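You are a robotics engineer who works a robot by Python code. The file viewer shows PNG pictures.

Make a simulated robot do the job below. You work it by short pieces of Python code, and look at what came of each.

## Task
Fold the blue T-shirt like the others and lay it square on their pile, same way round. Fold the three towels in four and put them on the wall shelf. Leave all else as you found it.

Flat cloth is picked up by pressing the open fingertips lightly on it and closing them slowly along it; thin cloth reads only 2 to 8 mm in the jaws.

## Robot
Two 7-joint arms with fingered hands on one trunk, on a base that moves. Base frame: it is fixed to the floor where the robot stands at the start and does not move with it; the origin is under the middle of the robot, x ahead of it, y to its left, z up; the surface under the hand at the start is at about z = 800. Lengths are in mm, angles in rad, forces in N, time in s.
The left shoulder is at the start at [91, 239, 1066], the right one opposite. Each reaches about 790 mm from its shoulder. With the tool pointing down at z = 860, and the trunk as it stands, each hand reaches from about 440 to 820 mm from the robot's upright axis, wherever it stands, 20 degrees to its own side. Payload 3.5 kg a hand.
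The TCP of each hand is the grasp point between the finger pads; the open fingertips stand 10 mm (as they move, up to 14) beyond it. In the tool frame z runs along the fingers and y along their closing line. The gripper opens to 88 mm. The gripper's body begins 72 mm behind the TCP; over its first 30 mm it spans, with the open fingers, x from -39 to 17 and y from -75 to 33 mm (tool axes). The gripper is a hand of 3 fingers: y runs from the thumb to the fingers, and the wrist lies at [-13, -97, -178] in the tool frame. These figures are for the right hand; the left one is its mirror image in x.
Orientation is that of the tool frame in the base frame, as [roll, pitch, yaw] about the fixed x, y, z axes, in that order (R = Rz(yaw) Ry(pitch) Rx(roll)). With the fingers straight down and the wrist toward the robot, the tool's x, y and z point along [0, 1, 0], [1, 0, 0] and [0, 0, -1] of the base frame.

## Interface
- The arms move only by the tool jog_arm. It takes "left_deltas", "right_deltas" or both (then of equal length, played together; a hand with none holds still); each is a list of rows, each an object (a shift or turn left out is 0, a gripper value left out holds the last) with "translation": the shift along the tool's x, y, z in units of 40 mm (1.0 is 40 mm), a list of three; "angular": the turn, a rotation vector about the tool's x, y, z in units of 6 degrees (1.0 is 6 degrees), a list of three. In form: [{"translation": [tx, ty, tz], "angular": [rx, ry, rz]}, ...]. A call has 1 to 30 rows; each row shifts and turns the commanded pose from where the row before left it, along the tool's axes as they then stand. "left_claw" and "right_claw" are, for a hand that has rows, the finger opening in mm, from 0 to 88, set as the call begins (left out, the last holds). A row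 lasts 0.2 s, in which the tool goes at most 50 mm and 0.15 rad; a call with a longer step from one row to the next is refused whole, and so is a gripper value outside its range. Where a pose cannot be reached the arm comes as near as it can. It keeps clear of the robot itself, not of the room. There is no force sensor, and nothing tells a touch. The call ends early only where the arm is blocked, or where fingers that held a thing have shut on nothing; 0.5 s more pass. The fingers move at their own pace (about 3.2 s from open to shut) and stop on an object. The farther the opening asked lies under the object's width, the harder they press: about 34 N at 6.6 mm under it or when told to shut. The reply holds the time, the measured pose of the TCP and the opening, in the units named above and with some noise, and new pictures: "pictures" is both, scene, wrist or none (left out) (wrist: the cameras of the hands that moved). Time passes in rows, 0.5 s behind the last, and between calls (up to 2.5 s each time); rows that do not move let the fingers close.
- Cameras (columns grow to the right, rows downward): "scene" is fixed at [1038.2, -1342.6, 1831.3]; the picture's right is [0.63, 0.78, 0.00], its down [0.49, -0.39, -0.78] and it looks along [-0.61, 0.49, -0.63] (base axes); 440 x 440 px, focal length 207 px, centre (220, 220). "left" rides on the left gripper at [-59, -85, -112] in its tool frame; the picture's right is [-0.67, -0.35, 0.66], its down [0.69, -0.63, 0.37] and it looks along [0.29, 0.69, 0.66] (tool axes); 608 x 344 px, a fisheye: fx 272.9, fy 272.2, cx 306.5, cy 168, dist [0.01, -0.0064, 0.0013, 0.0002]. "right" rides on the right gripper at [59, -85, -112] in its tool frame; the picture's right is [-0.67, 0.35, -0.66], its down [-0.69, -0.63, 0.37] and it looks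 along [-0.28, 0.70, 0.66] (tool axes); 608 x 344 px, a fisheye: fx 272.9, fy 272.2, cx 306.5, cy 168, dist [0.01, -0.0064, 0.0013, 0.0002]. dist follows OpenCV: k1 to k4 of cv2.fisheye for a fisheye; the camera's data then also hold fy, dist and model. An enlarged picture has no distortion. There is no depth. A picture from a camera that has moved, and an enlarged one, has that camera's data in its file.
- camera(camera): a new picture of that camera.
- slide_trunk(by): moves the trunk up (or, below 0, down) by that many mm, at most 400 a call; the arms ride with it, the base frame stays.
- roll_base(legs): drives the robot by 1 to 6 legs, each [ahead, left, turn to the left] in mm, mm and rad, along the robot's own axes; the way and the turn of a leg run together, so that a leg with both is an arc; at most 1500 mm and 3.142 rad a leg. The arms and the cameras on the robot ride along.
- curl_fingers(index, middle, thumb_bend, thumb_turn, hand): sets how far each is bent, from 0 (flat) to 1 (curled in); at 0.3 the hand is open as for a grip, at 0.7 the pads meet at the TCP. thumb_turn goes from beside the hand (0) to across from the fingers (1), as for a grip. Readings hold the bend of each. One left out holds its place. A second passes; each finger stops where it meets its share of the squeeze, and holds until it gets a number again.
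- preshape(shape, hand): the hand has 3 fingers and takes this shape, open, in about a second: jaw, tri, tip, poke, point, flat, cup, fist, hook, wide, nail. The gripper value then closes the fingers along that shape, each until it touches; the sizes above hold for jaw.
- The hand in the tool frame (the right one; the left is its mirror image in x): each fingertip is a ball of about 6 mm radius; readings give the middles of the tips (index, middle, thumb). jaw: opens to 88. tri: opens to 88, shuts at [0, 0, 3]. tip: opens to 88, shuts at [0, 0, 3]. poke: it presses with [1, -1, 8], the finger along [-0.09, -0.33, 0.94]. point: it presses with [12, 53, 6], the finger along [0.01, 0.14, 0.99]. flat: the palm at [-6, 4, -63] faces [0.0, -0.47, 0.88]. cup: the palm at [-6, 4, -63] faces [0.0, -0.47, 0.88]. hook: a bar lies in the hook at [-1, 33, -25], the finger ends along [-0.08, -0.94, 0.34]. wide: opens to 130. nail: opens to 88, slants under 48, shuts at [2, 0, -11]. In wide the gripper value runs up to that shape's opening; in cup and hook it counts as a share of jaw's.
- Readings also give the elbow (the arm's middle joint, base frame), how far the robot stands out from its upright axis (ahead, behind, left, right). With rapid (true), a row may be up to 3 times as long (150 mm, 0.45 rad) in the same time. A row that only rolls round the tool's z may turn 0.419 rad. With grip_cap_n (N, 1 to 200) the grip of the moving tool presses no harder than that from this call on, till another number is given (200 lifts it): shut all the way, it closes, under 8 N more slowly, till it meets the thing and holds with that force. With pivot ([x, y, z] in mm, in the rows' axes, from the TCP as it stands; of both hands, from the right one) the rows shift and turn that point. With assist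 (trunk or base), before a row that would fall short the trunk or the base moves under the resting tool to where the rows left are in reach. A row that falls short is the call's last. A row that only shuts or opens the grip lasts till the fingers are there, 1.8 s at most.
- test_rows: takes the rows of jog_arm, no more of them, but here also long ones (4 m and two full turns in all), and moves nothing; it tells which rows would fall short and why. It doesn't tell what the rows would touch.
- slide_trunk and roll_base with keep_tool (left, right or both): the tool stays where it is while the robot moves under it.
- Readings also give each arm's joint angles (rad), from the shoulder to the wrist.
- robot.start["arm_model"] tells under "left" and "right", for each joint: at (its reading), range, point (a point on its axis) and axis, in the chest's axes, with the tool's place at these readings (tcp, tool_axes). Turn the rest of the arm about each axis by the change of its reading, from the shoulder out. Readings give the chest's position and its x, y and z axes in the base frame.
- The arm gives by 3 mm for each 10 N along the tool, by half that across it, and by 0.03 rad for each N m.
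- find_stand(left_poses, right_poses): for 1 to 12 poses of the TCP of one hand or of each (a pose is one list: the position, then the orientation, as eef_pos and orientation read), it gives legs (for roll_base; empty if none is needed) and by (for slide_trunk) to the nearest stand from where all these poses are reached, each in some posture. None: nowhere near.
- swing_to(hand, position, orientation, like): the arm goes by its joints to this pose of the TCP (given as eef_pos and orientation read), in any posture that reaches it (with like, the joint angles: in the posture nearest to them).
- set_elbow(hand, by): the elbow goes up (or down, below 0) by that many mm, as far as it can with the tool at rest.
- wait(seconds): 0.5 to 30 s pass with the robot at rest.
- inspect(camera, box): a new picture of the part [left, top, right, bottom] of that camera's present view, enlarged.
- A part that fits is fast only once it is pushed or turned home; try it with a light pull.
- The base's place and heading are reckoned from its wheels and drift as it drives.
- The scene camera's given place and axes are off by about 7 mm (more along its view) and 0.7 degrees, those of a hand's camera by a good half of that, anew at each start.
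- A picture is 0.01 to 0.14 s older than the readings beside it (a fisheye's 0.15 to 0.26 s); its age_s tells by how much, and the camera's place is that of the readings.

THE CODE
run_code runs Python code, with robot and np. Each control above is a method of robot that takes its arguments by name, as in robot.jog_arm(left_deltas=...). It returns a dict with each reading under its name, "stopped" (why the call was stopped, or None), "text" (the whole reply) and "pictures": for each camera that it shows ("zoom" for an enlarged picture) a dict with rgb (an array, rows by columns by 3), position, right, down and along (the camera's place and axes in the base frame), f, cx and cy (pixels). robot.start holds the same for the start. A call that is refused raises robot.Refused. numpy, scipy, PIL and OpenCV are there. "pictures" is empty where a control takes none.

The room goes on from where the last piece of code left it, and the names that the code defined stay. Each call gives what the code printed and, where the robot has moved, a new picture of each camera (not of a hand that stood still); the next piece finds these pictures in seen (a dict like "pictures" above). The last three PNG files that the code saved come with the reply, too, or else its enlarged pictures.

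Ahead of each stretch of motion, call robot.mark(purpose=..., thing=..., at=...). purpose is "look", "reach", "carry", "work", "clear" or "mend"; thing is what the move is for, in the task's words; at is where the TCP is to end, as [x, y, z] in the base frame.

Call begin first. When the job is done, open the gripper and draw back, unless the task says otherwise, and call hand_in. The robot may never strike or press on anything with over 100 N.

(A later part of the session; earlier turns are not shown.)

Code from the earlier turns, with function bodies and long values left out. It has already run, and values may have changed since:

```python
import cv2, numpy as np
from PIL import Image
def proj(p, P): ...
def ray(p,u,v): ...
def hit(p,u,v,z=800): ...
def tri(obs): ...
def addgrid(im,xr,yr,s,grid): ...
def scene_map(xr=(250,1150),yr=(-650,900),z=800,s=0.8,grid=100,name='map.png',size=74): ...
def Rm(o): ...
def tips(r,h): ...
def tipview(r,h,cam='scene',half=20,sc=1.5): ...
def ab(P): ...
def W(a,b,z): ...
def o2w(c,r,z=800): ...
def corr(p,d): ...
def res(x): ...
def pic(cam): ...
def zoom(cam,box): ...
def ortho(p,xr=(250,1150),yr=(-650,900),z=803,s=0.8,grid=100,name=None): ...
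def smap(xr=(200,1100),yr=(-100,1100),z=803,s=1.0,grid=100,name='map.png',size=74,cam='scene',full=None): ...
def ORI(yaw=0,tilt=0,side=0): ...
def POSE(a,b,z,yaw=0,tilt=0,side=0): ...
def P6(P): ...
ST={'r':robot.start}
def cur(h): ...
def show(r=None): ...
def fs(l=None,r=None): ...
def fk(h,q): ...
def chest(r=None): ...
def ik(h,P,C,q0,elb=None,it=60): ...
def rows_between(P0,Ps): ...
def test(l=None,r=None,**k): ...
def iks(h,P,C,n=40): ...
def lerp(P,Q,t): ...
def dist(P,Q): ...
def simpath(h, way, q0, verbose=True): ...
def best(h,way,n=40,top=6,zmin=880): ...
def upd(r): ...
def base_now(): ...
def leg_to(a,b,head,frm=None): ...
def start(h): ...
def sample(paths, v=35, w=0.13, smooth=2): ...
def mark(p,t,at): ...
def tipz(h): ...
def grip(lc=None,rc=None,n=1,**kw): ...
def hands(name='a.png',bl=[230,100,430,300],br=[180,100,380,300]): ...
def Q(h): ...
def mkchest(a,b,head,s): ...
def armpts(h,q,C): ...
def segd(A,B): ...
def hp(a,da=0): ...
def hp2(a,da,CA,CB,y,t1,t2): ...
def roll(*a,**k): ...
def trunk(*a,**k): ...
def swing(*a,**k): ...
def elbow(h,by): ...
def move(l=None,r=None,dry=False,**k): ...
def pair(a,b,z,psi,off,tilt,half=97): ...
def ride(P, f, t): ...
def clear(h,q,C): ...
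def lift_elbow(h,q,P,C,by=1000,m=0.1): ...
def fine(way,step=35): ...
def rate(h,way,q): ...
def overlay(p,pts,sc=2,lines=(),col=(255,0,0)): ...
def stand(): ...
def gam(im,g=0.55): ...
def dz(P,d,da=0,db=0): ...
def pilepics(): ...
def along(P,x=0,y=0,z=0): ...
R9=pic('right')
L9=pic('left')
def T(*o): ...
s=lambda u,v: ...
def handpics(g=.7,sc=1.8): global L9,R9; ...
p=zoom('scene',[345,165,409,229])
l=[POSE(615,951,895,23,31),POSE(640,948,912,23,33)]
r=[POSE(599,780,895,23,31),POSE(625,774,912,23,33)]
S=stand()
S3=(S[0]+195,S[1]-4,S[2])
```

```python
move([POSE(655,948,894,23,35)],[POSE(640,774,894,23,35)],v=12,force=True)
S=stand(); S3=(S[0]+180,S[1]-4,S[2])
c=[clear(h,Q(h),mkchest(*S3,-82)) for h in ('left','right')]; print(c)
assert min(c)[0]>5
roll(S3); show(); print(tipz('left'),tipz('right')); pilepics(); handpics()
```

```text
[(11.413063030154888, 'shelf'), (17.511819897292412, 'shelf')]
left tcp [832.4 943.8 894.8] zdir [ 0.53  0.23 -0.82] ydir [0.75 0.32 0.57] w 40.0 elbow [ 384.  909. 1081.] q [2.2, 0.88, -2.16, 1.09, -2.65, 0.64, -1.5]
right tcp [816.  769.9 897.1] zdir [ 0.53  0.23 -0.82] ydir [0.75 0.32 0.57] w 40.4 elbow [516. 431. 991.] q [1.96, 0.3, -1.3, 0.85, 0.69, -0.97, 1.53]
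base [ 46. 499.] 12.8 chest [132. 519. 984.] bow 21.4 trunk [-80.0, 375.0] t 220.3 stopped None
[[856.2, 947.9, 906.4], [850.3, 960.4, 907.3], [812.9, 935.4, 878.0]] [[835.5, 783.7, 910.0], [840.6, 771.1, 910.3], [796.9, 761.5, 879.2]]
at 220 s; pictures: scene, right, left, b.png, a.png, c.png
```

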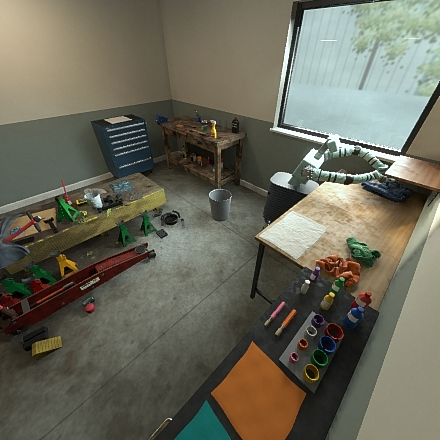

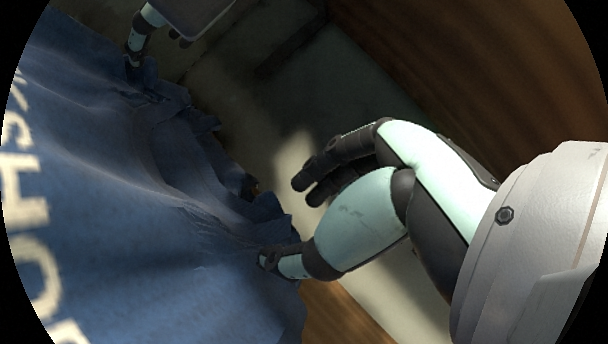

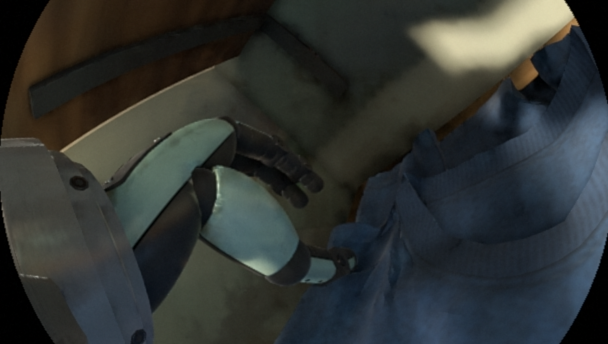

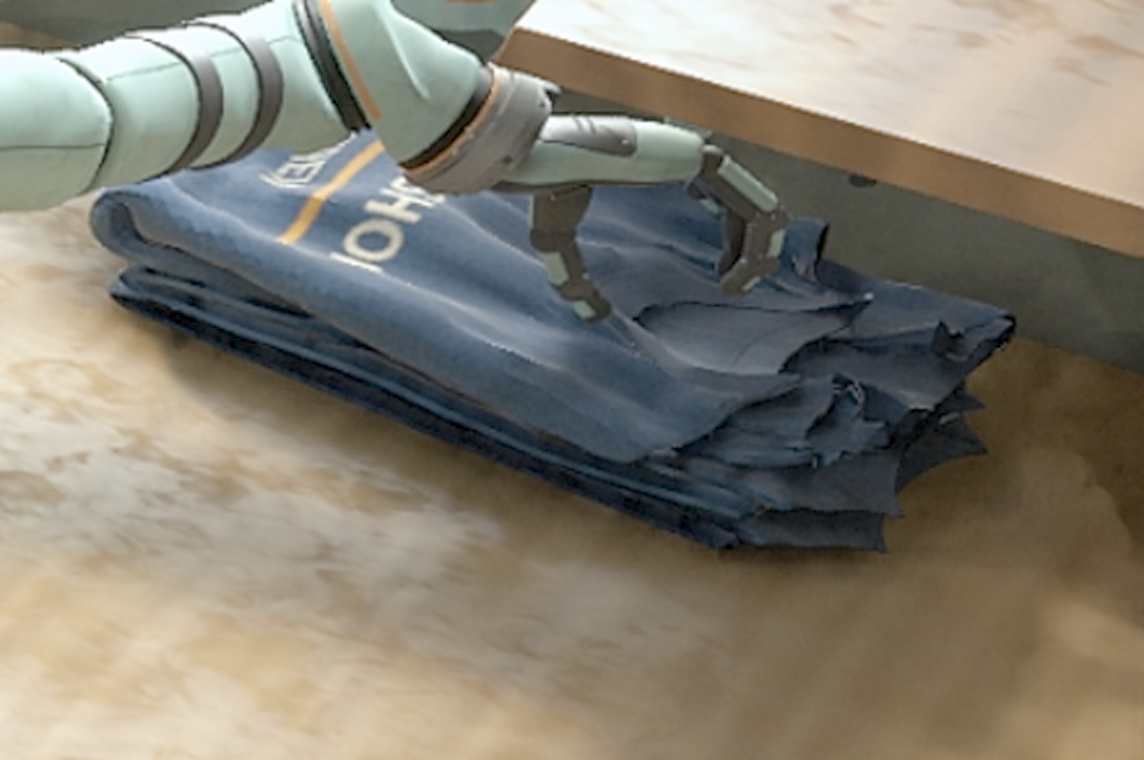

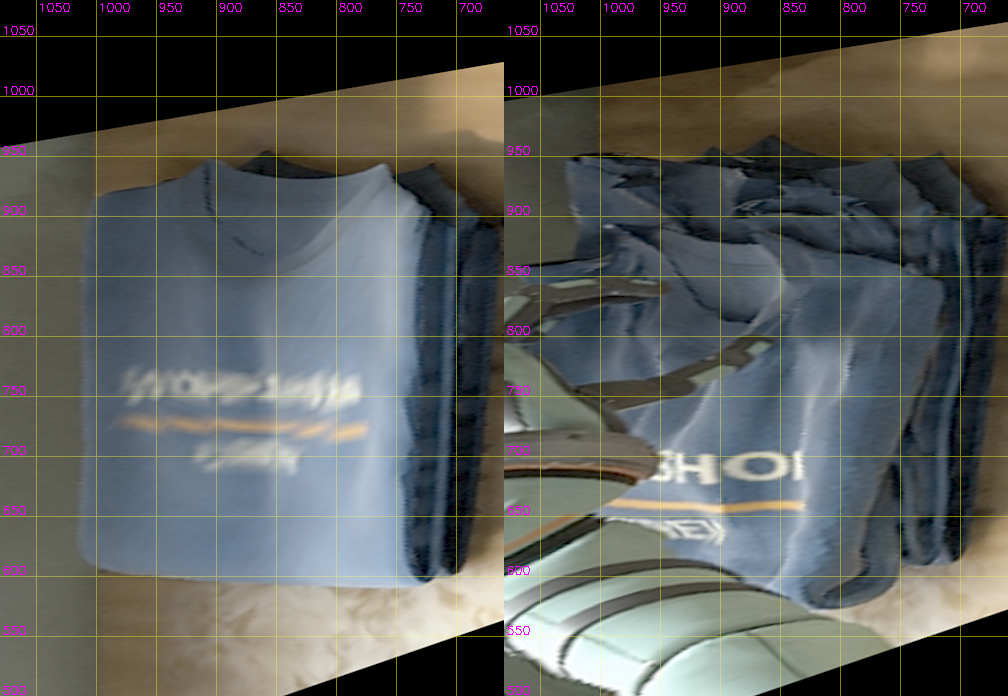

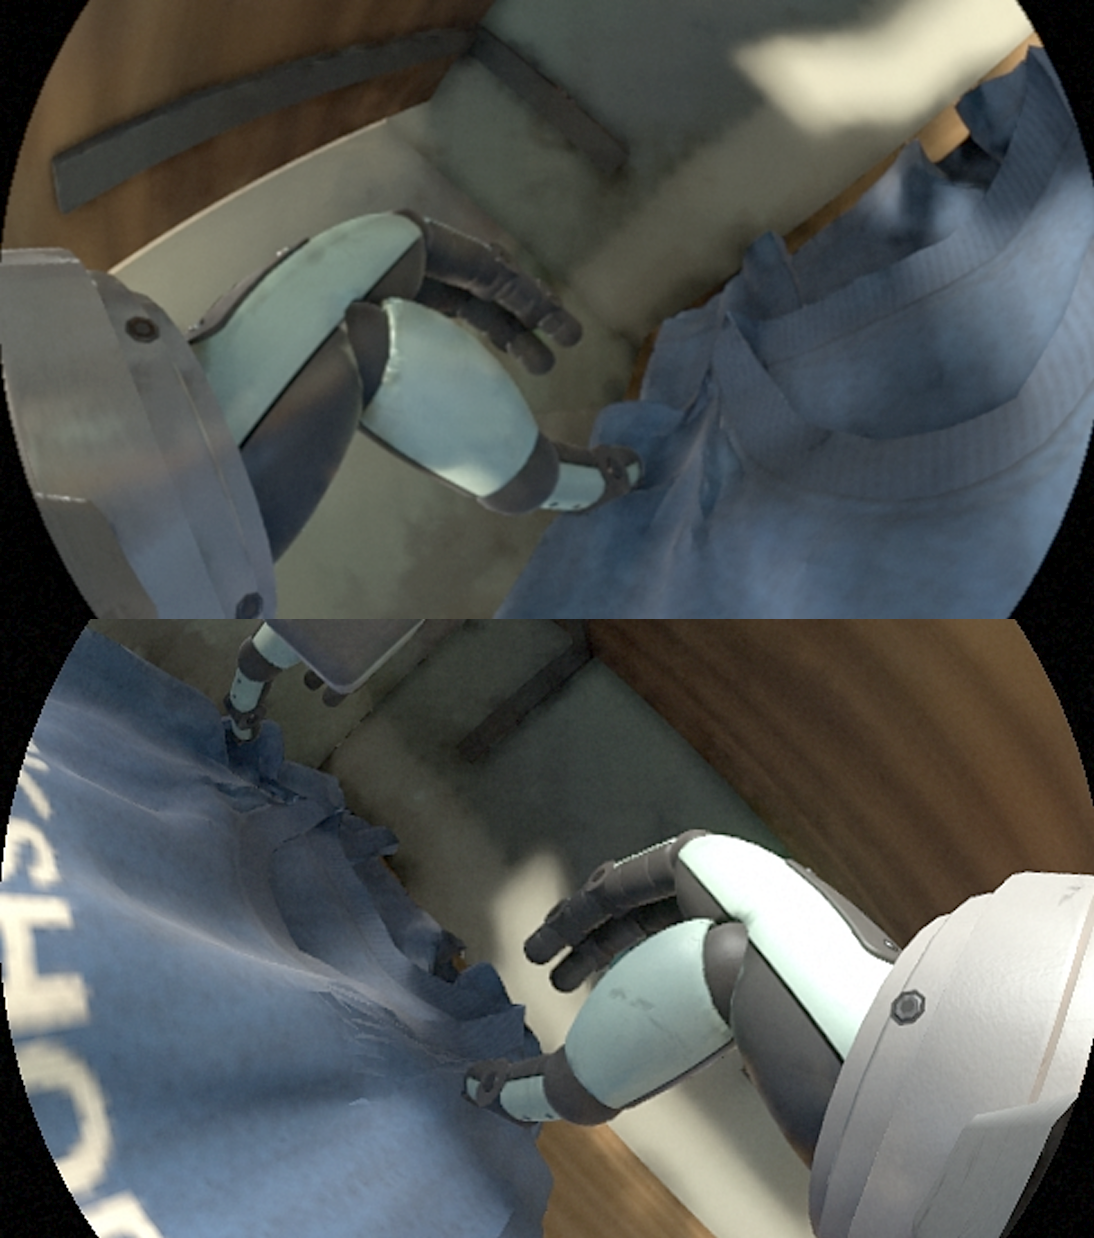

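```python
PS=zoom('scene',[356,172,420,236])
r=lambda u,v:(R9,u/1.8,(v-619)/1.8); l=lambda u,v:(L9,u/1.8,v/1.8); s=lambda u,v:(PS,u/2.6,v/2.6)
print('R tip',T(s(802,376),r(524,1007),l(1030,48)))
print('L tip',T(s(871,296),r(343,811),l(727,314)))
print('neck low',T(s(634,316),r(298,945),l(930,437)))
print('L pleat',T(s(826,222),r(272,722),l(605,408)))
print('L shoulder',T(s(738,208),r(222,712),l(560,520)))
print('R shoulder',T(s(650,458),r(551,1192)))
print('hem far left',T(s(1012,315),l(664,322)))
zl=zoom('left',[250,130,450,330]); zr=zoom('right',[170,144,370,344])
Image.fromarray(gam(np.hstack([zl['rgb'],zr['rgb']]),.6)).save('a.png')
```

```text
R tip ([886.0, 771.0, 873.0], 2.6)
L tip ([892.0, 916.0, 860.0], 2.1)
neck low ([814.0, 851.0, 840.0], 8.1)
L pleat ([858.0, 966.0, 870.0], 2.5)
L shoulder ([820.0, 973.0, 862.0], 8.0)
R shoulder ([853.0, 704.0, 838.0], 0.4)
hem far left ([947.0, 974.0, 849.0], 2.0)
at 220 s; pictures: a.png
```

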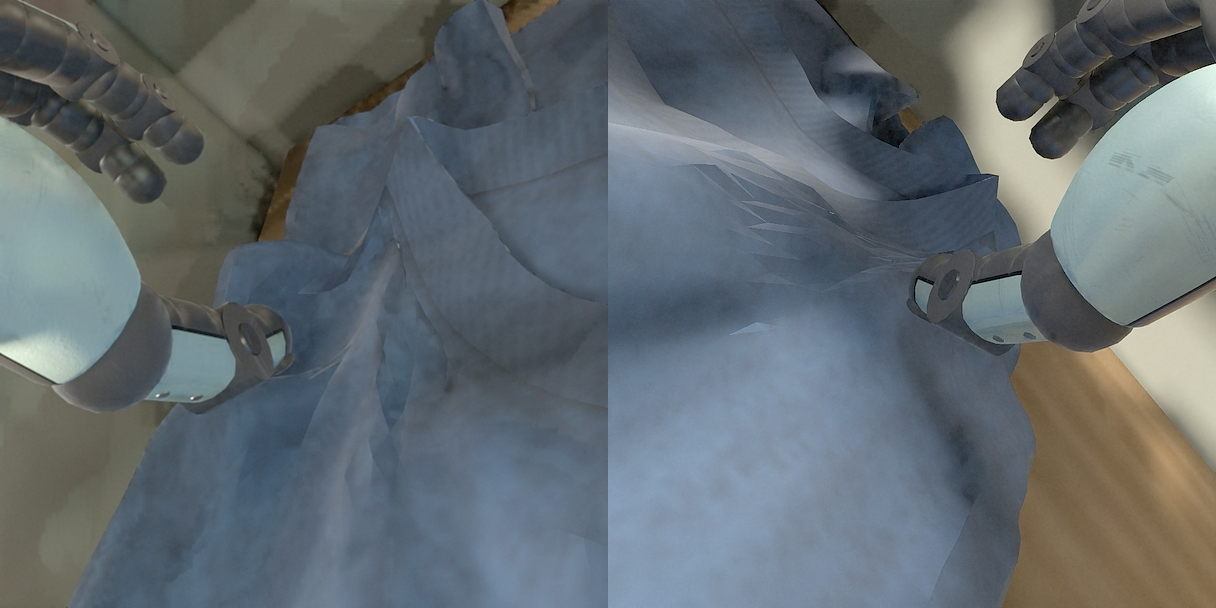

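```python
S=stand(); roll((S[0]+42,S[1]-2,S[2]))
l0=[POSE(843,951,893,23,35),POSE(843,951,876,23,35)]; r0=[POSE(853,756,893,23,35),POSE(853,756,878,23,35)]
l1=[POSE(852,954,862,23,35)]; r1=[POSE(862,757,864,23,35)]
for h,w in (('left',l0+l1),('right',r0+r1)): print(h,rate(h,[(cur(h),chest())]+[(p,chest()) for p in w],Q(h))[:3])
move(l0,r0,v=12,force=True)
move(l1,r1,v=2.4,hold=3,lc=0,rc=0,force=True,grip_cap_n=15)
move([POSE(858,954,882,23,35)],[POSE(868,757,884,23,35)],v=7,force=True)
show(); pilepics(); handpics()
```

```text
left (np.float64(0.5), 0.03, (5, 'shelf'))
right (np.float64(0.3), 0.69, (5, 'shelf'))
left tcp [858.3 953.6 881.4] zdir [ 0.53  0.23 -0.82] ydir [0.75 0.32 0.57] w 0.0 elbow [ 415.  924. 1079.] q [2.18, 0.94, -2.15, 1.18, -2.76, 0.67, -1.44]
right tcp [868.5 757.3 883.4] zdir [ 0.53  0.23 -0.82] ydir [0.75 0.32 0.57] w 0.0 elbow [560. 422. 982.] q [1.93, 0.31, -1.28, 0.84, 0.65, -0.93, 1.51]
base [ 91. 495.] 12.5 chest [174. 517. 984.] bow 21.4 trunk [-80.0, 375.0] t 227.1 stopped None
at 228 s; pictures: scene, right, left, b.png, a.png, c.png
```

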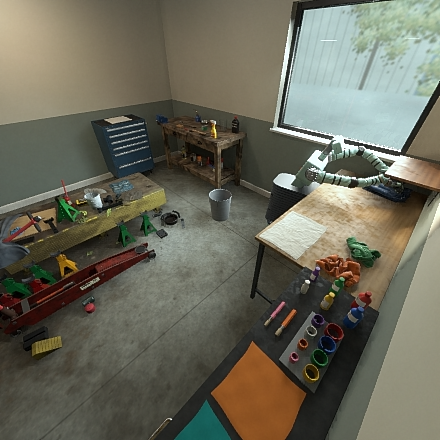

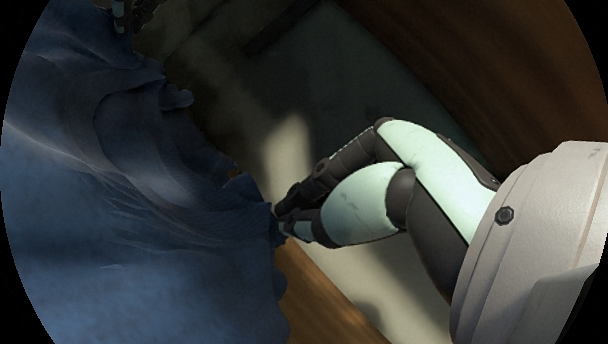

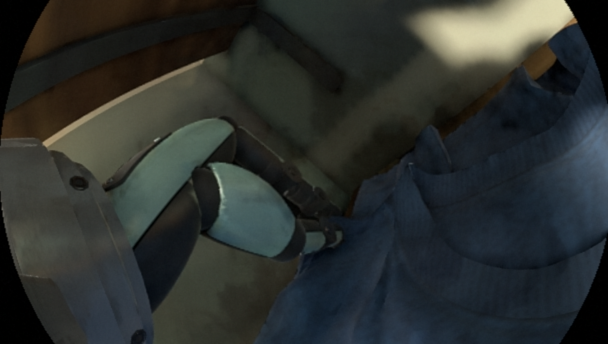

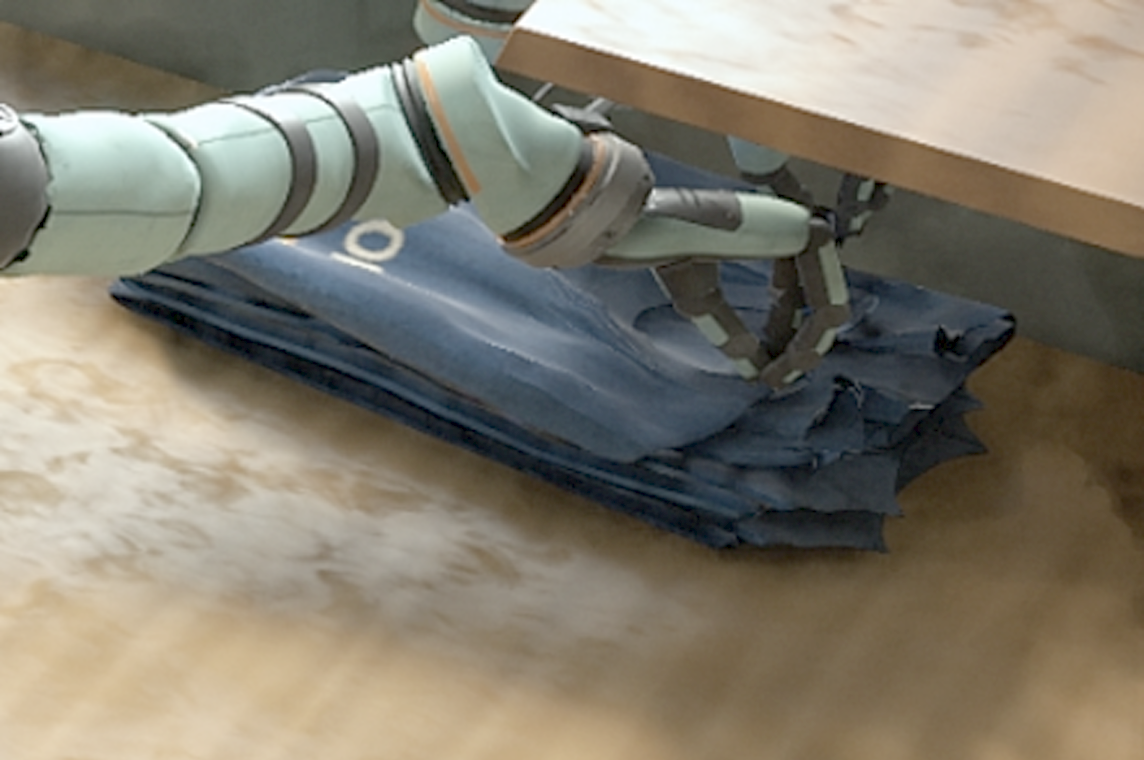

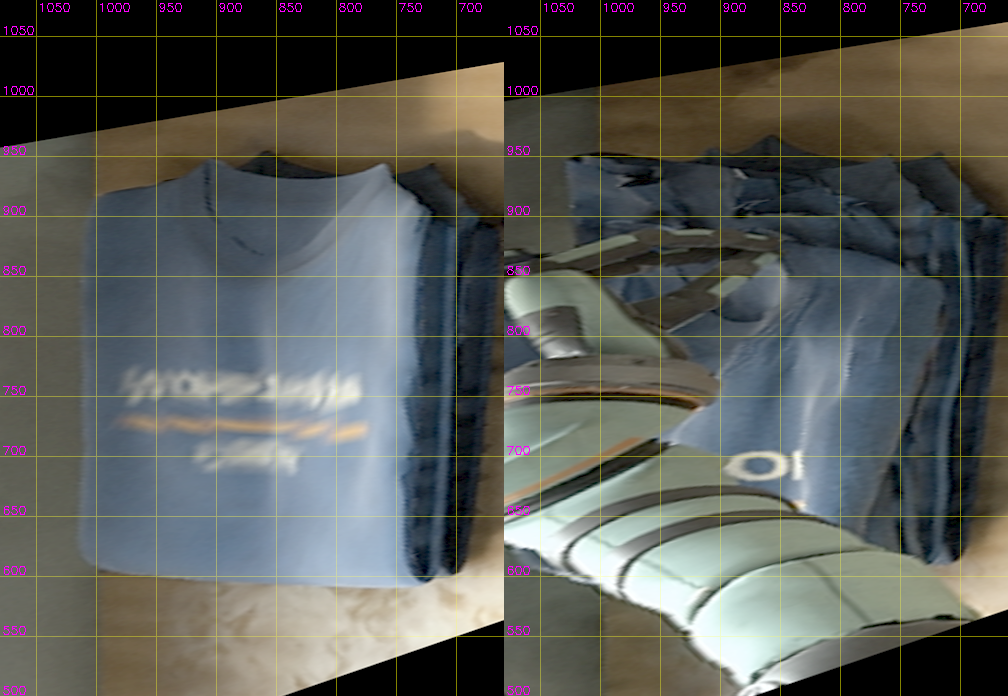

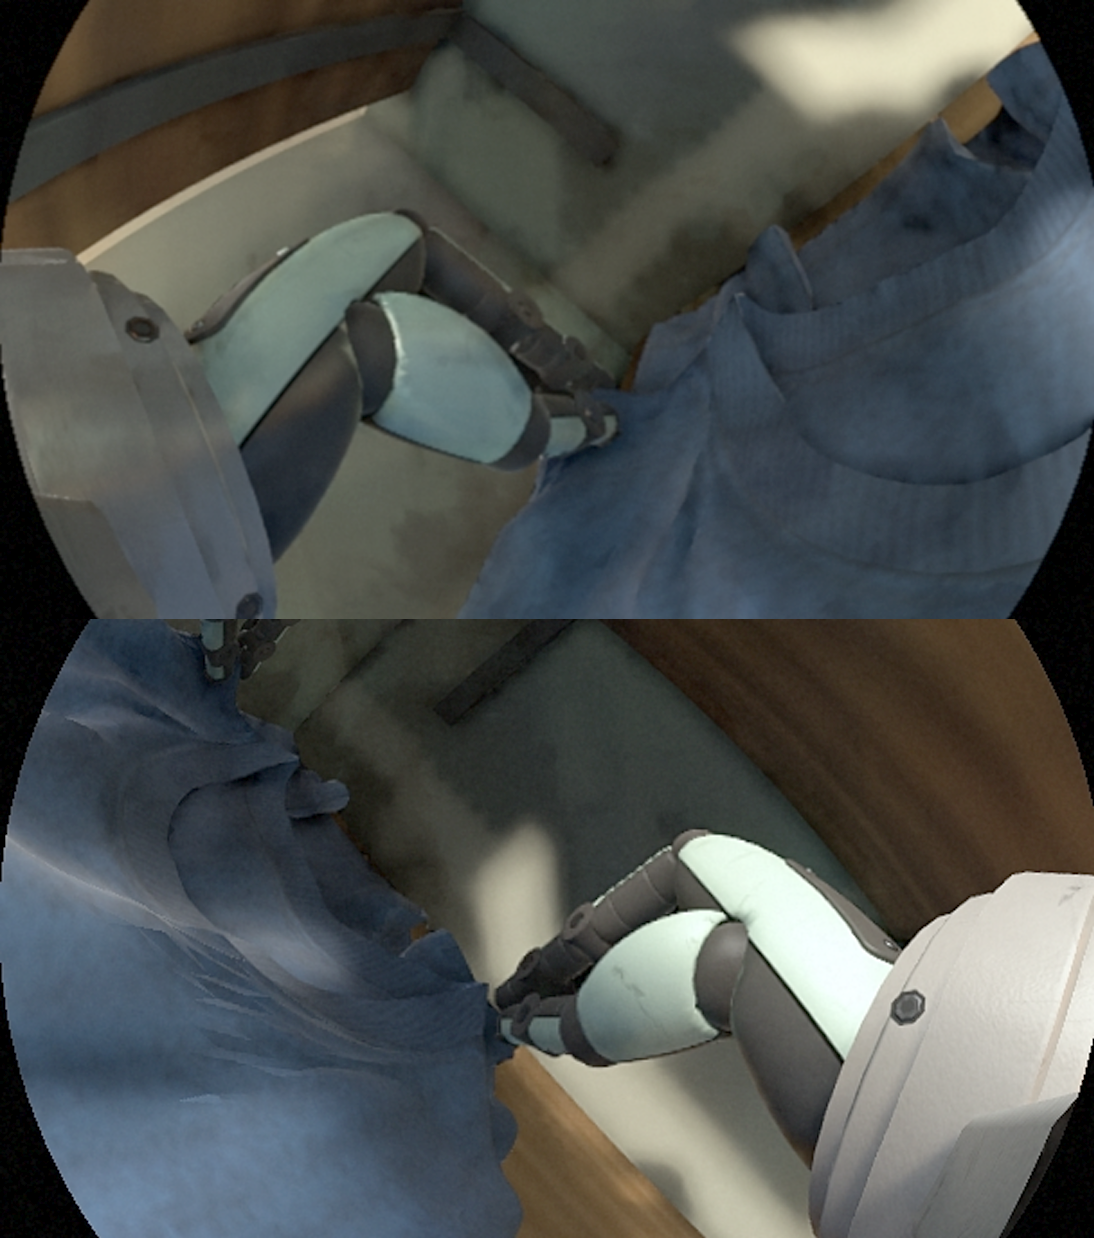

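```python
zr=zoom('right',[200,150,360,344]); Image.fromarray(gam(cv2.resize(zr['rgb'],None,fx=1.5,fy=1.5,interpolation=cv2.INTER_CUBIC),.5)).save('a.png'); print(zr['rgb'].shape)
PS2=zoom('scene',[386,188,414,216]); Image.fromarray(gam(cv2.resize(PS2['rgb'],None,fx=2,fy=2,interpolation=cv2.INTER_CUBIC),.5)).save('b.png')
r=lambda u,v:(R9,u/1.8,(v-619)/1.8)
print('R tip',T(s(802,376),r(487,985)),'corner',T(s(650,458),r(523,1215)))
for uv in [(487,985),(485,1040),(488,1090),(495,1150),(515,1200)]:
    print(uv,[ab(hit(R9,uv[0]/1.8,(uv[1]-619)/1.8,z))[:2].round().tolist() for z in (840,850,860,870)])
for uv in [(802,376),(745,405),(715,425),(680,447),(650,458)]:
    print(uv,[ab(hit(PS,uv[0]/2.6,uv[1]/2.6,z))[:2].round().tolist() for z in (840,850,860,870)])
```

```text
(608, 608, 3)
R tip ([886.0, 774.0, 870.0], 0.9) corner ([854.0, 708.0, 838.0], 1.9)
(487, 985) [[977.0, 784.0], [948.0, 781.0], [919.0, 778.0], [889.0, 775.0]]
(485, 1040) [[926.0, 761.0], [902.0, 760.0], [879.0, 760.0], [855.0, 760.0]]
(488, 1090) [[895.0, 745.0], [876.0, 746.0], [856.0, 748.0], [836.0, 749.0]]
(495, 1150) [[869.0, 729.0], [852.0, 732.0], [835.0, 736.0], [818.0, 739.0]]
(515, 1200) [[856.0, 714.0], [841.0, 719.0], [825.0, 724.0], [810.0, 729.0]]
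(802, 376) [[886.0, 841.0], [886.0, 818.0], [886.0, 795.0], [886.0, 772.0]]
(745, 405) [[873.0, 789.0], [873.0, 766.0], [873.0, 744.0], [873.0, 721.0]]
(715, 425) [[867.0, 757.0], [867.0, 734.0], [867.0, 712.0], [868.0, 690.0]]
(680, 447) [[860.0, 721.0], [860.0, 699.0], [861.0, 677.0], [861.0, 655.0]]
(650, 458) [[853.0, 699.0], [853.0, 677.0], [853.0, 656.0], [854.0, 634.0]]
at 231 s; pictures: a.png, b.png
```

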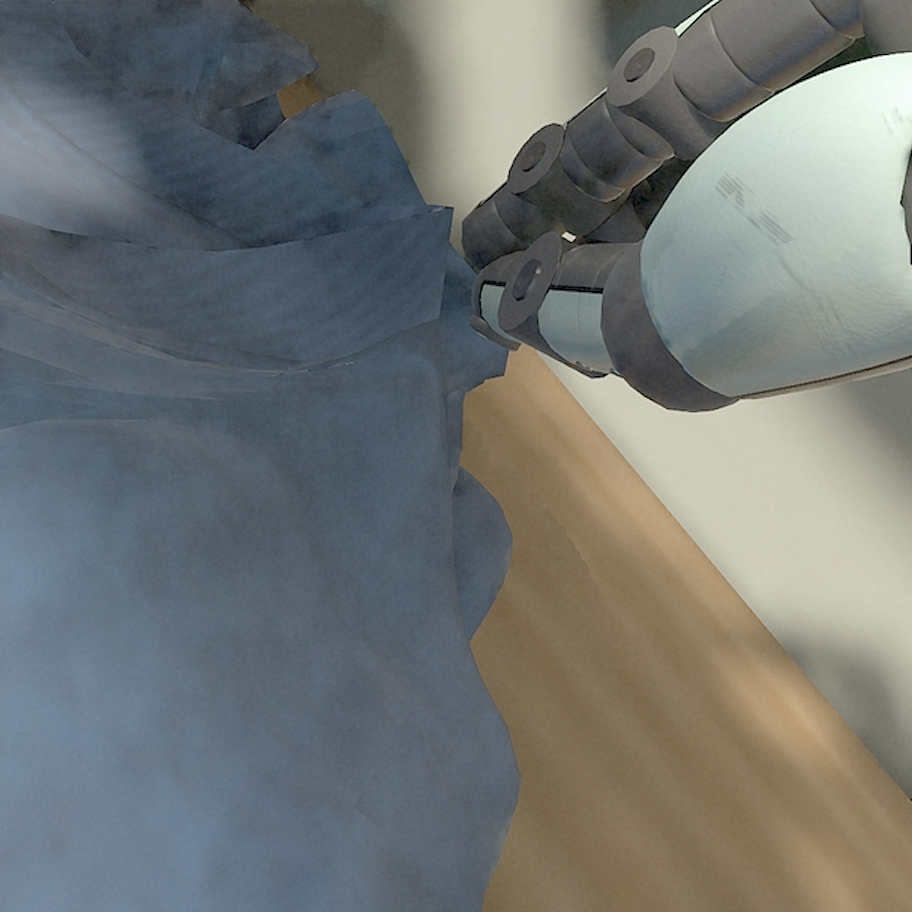

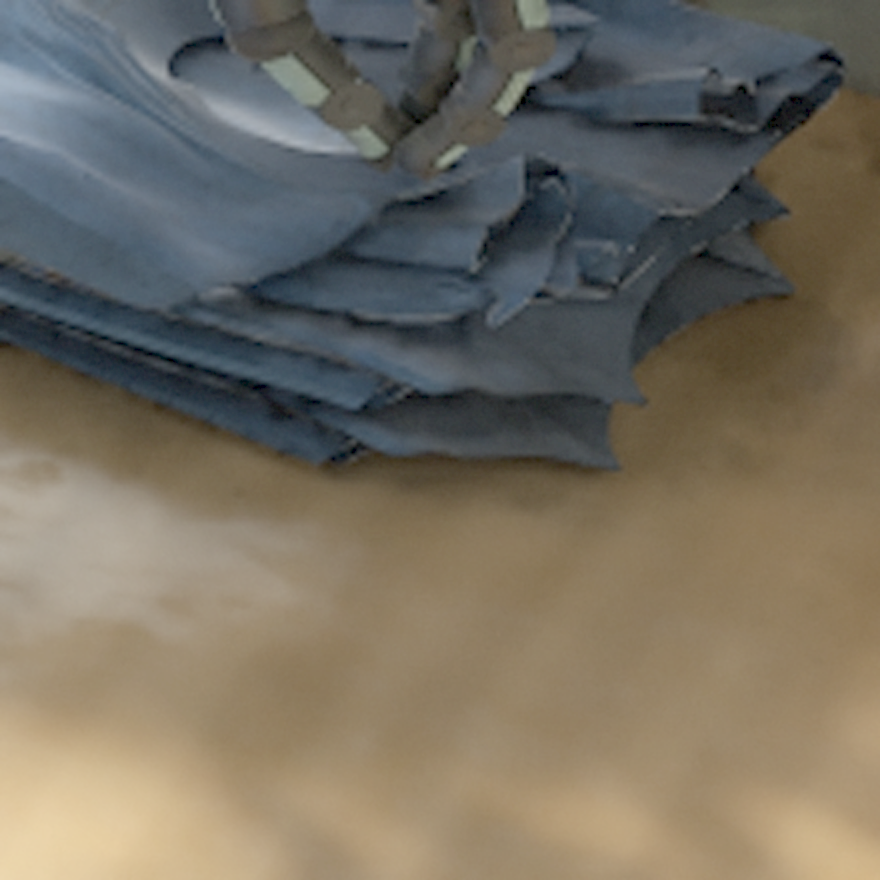

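```python
mark('mend','blue T-shirt',POSE(871,760,856))
r0=[POSE(874,760,878,23,34),POSE(874,760,860,23,28)]; r1=[POSE(871,759,854,23,28)]
print(rate('right',[(cur('right'),chest())]+[(p,chest()) for p in r0+r1],Q('right'))[:3])
move(r=r0[:1],v=2,hold=2,rc=32,force=True)
move(r=r0[1:],v=8,force=True); print(tipz('right'))
zr=zoom('right',[200,150,360,344]); Image.fromarray(gam(cv2.resize(zr['rgb'],None,fx=1.5,fy=1.5,interpolation=cv2.INTER_CUBIC),.5)).save('a.png')
PS2=zoom('scene',[386,188,414,216]); Image.fromarray(gam(cv2.resize(PS2['rgb'],None,fx=2,fy=2,interpolation=cv2.INTER_CUBIC),.5)).save('b.png')
```

```text
(np.float64(0.4), 0.53, (15, 'shelf'))
[[892.3, 772.5, 866.1], [897.0, 759.5, 865.9], [858.6, 751.9, 845.8]]
at 236 s; pictures: scene, right, a.png, b.png
```

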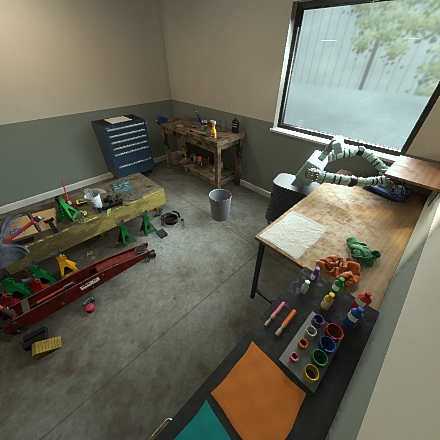

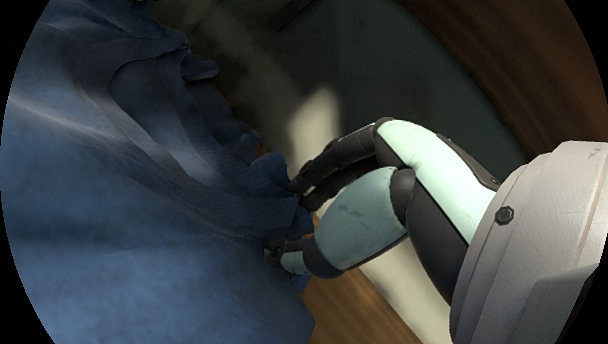

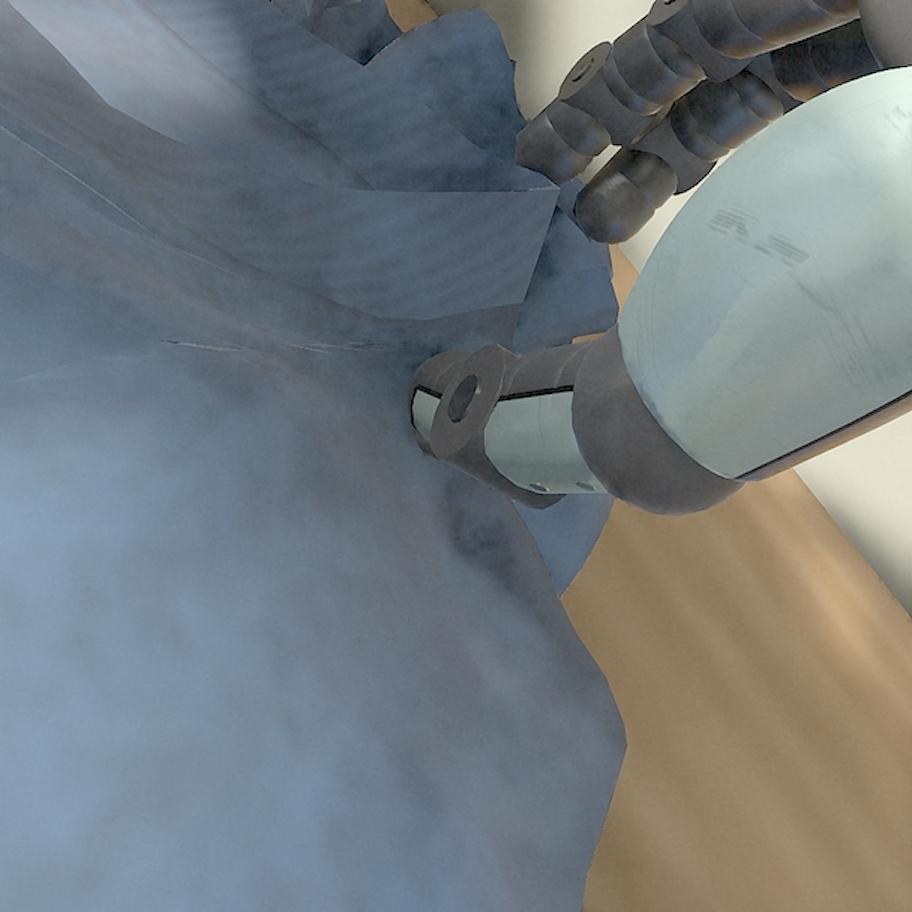

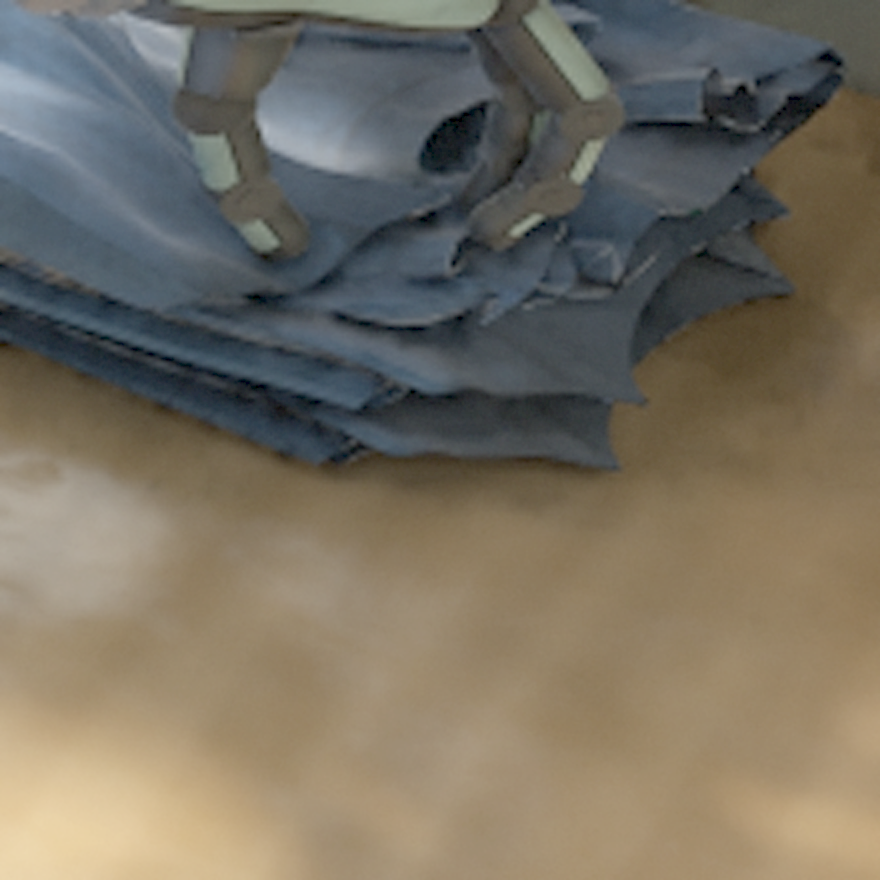

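```python
move(r=[POSE(872,761,857,23,28)],v=1,hold=4,rc=0,force=True)
move(r=[POSE(874,761,880,23,35)],v=7,force=True); print(tipz('right'),ST['r']['right_bend'])
zr=zoom('right',[200,150,360,344]); Image.fromarray(gam(cv2.resize(zr['rgb'],None,fx=1.5,fy=1.5,interpolation=cv2.INTER_CUBIC),.5)).save('a.png')
PS2=zoom('scene',[386,188,414,216]); Image.fromarray(gam(cv2.resize(PS2['rgb'],None,fx=2,fy=2,interpolation=cv2.INTER_CUBIC),.5)).save('b.png')
```

```text
[[877.4, 767.1, 878.9], [877.3, 751.0, 875.6], [873.6, 756.9, 875.7]] [0.67, 0.73, 0.7, 1.0]
at 245 s; pictures: scene, right, a.png, b.png
```

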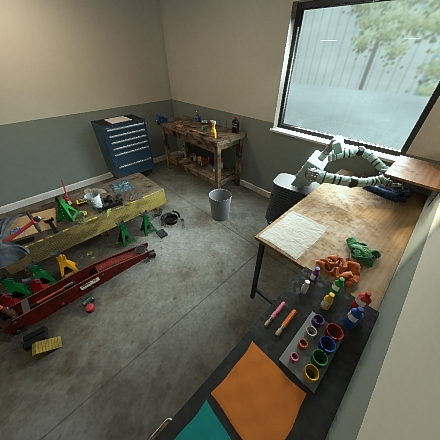

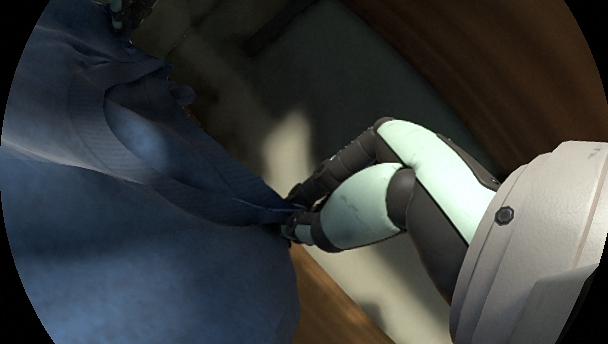

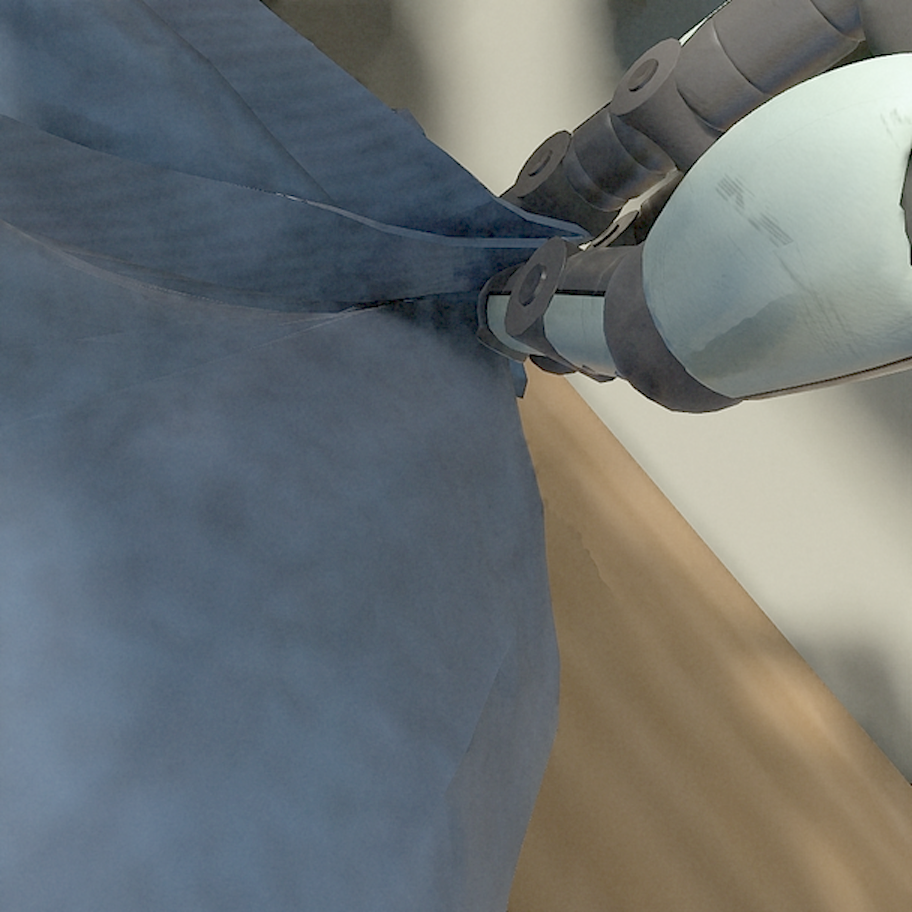

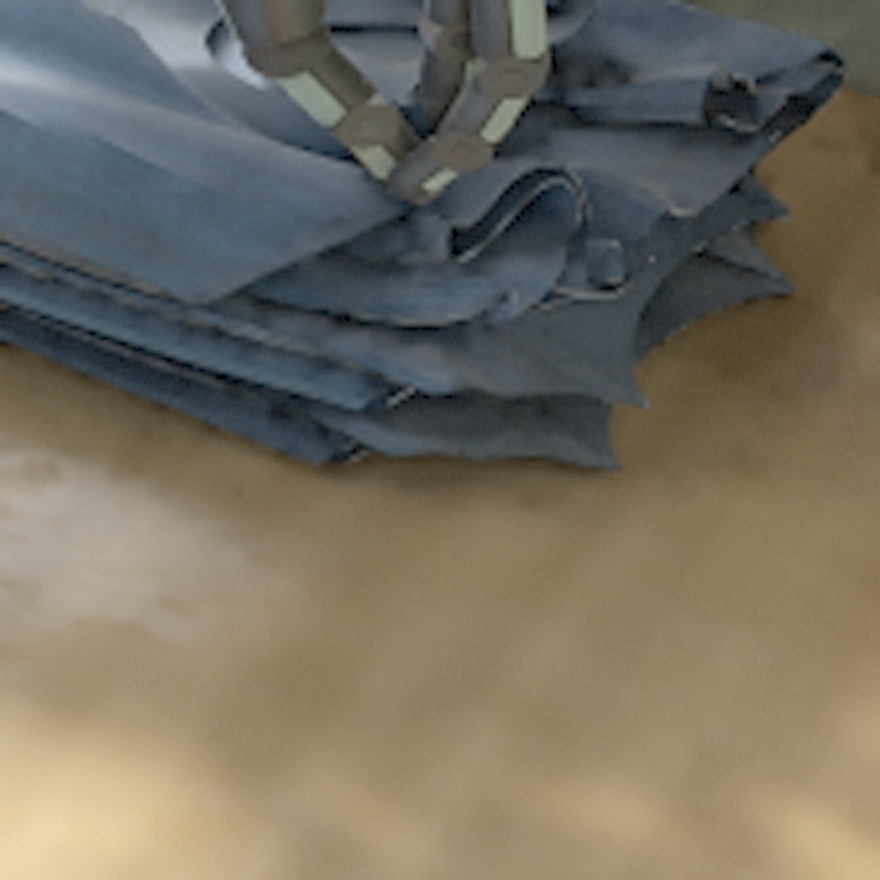

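```python
mark('work','blue T-shirt',POSE(926,763,862))
S=stand(); roll((S[0]+50,S[1]-1,S[2]))
l=[POSE(916,963,876,23,35),POSE(917,964,862,23,33)]; r=[POSE(926,762,876,23,35),POSE(926,762,864,23,33)]
for h,w in (('left',l),('right',r)): print(h,rate(h,[(cur(h),chest())]+[(p,chest()) for p in w],Q(h))[:3])
move(l,r,v=7,force=True); show(); pilepics(); handpics()
```

```text
left (np.float64(0.1), 0.11, (13, 'shelf'))
right (np.float64(0.6), 0.59, (16, 'shelf'))
left tcp [917.7 963.7 861.6] zdir [ 0.5   0.21 -0.84] ydir [0.77 0.33 0.54] w 0.0 elbow [ 474.  916. 1062.] q [2.13, 0.9, -2.15, 1.05, -2.66, 0.58, -1.49]
right tcp [926.3 762.5 864. ] zdir [ 0.5   0.21 -0.84] ydir [0.77 0.33 0.54] w 0.0 elbow [598. 444. 978.] q [1.94, 0.23, -1.32, 0.66, 0.7, -0.83, 1.44]
base [139. 496.] 12.8 chest [223. 515. 984.] bow 21.4 trunk [-80.0, 375.0] t 248.2 stopped None
at 249 s; pictures: scene, right, left, b.png, a.png, c.png
```

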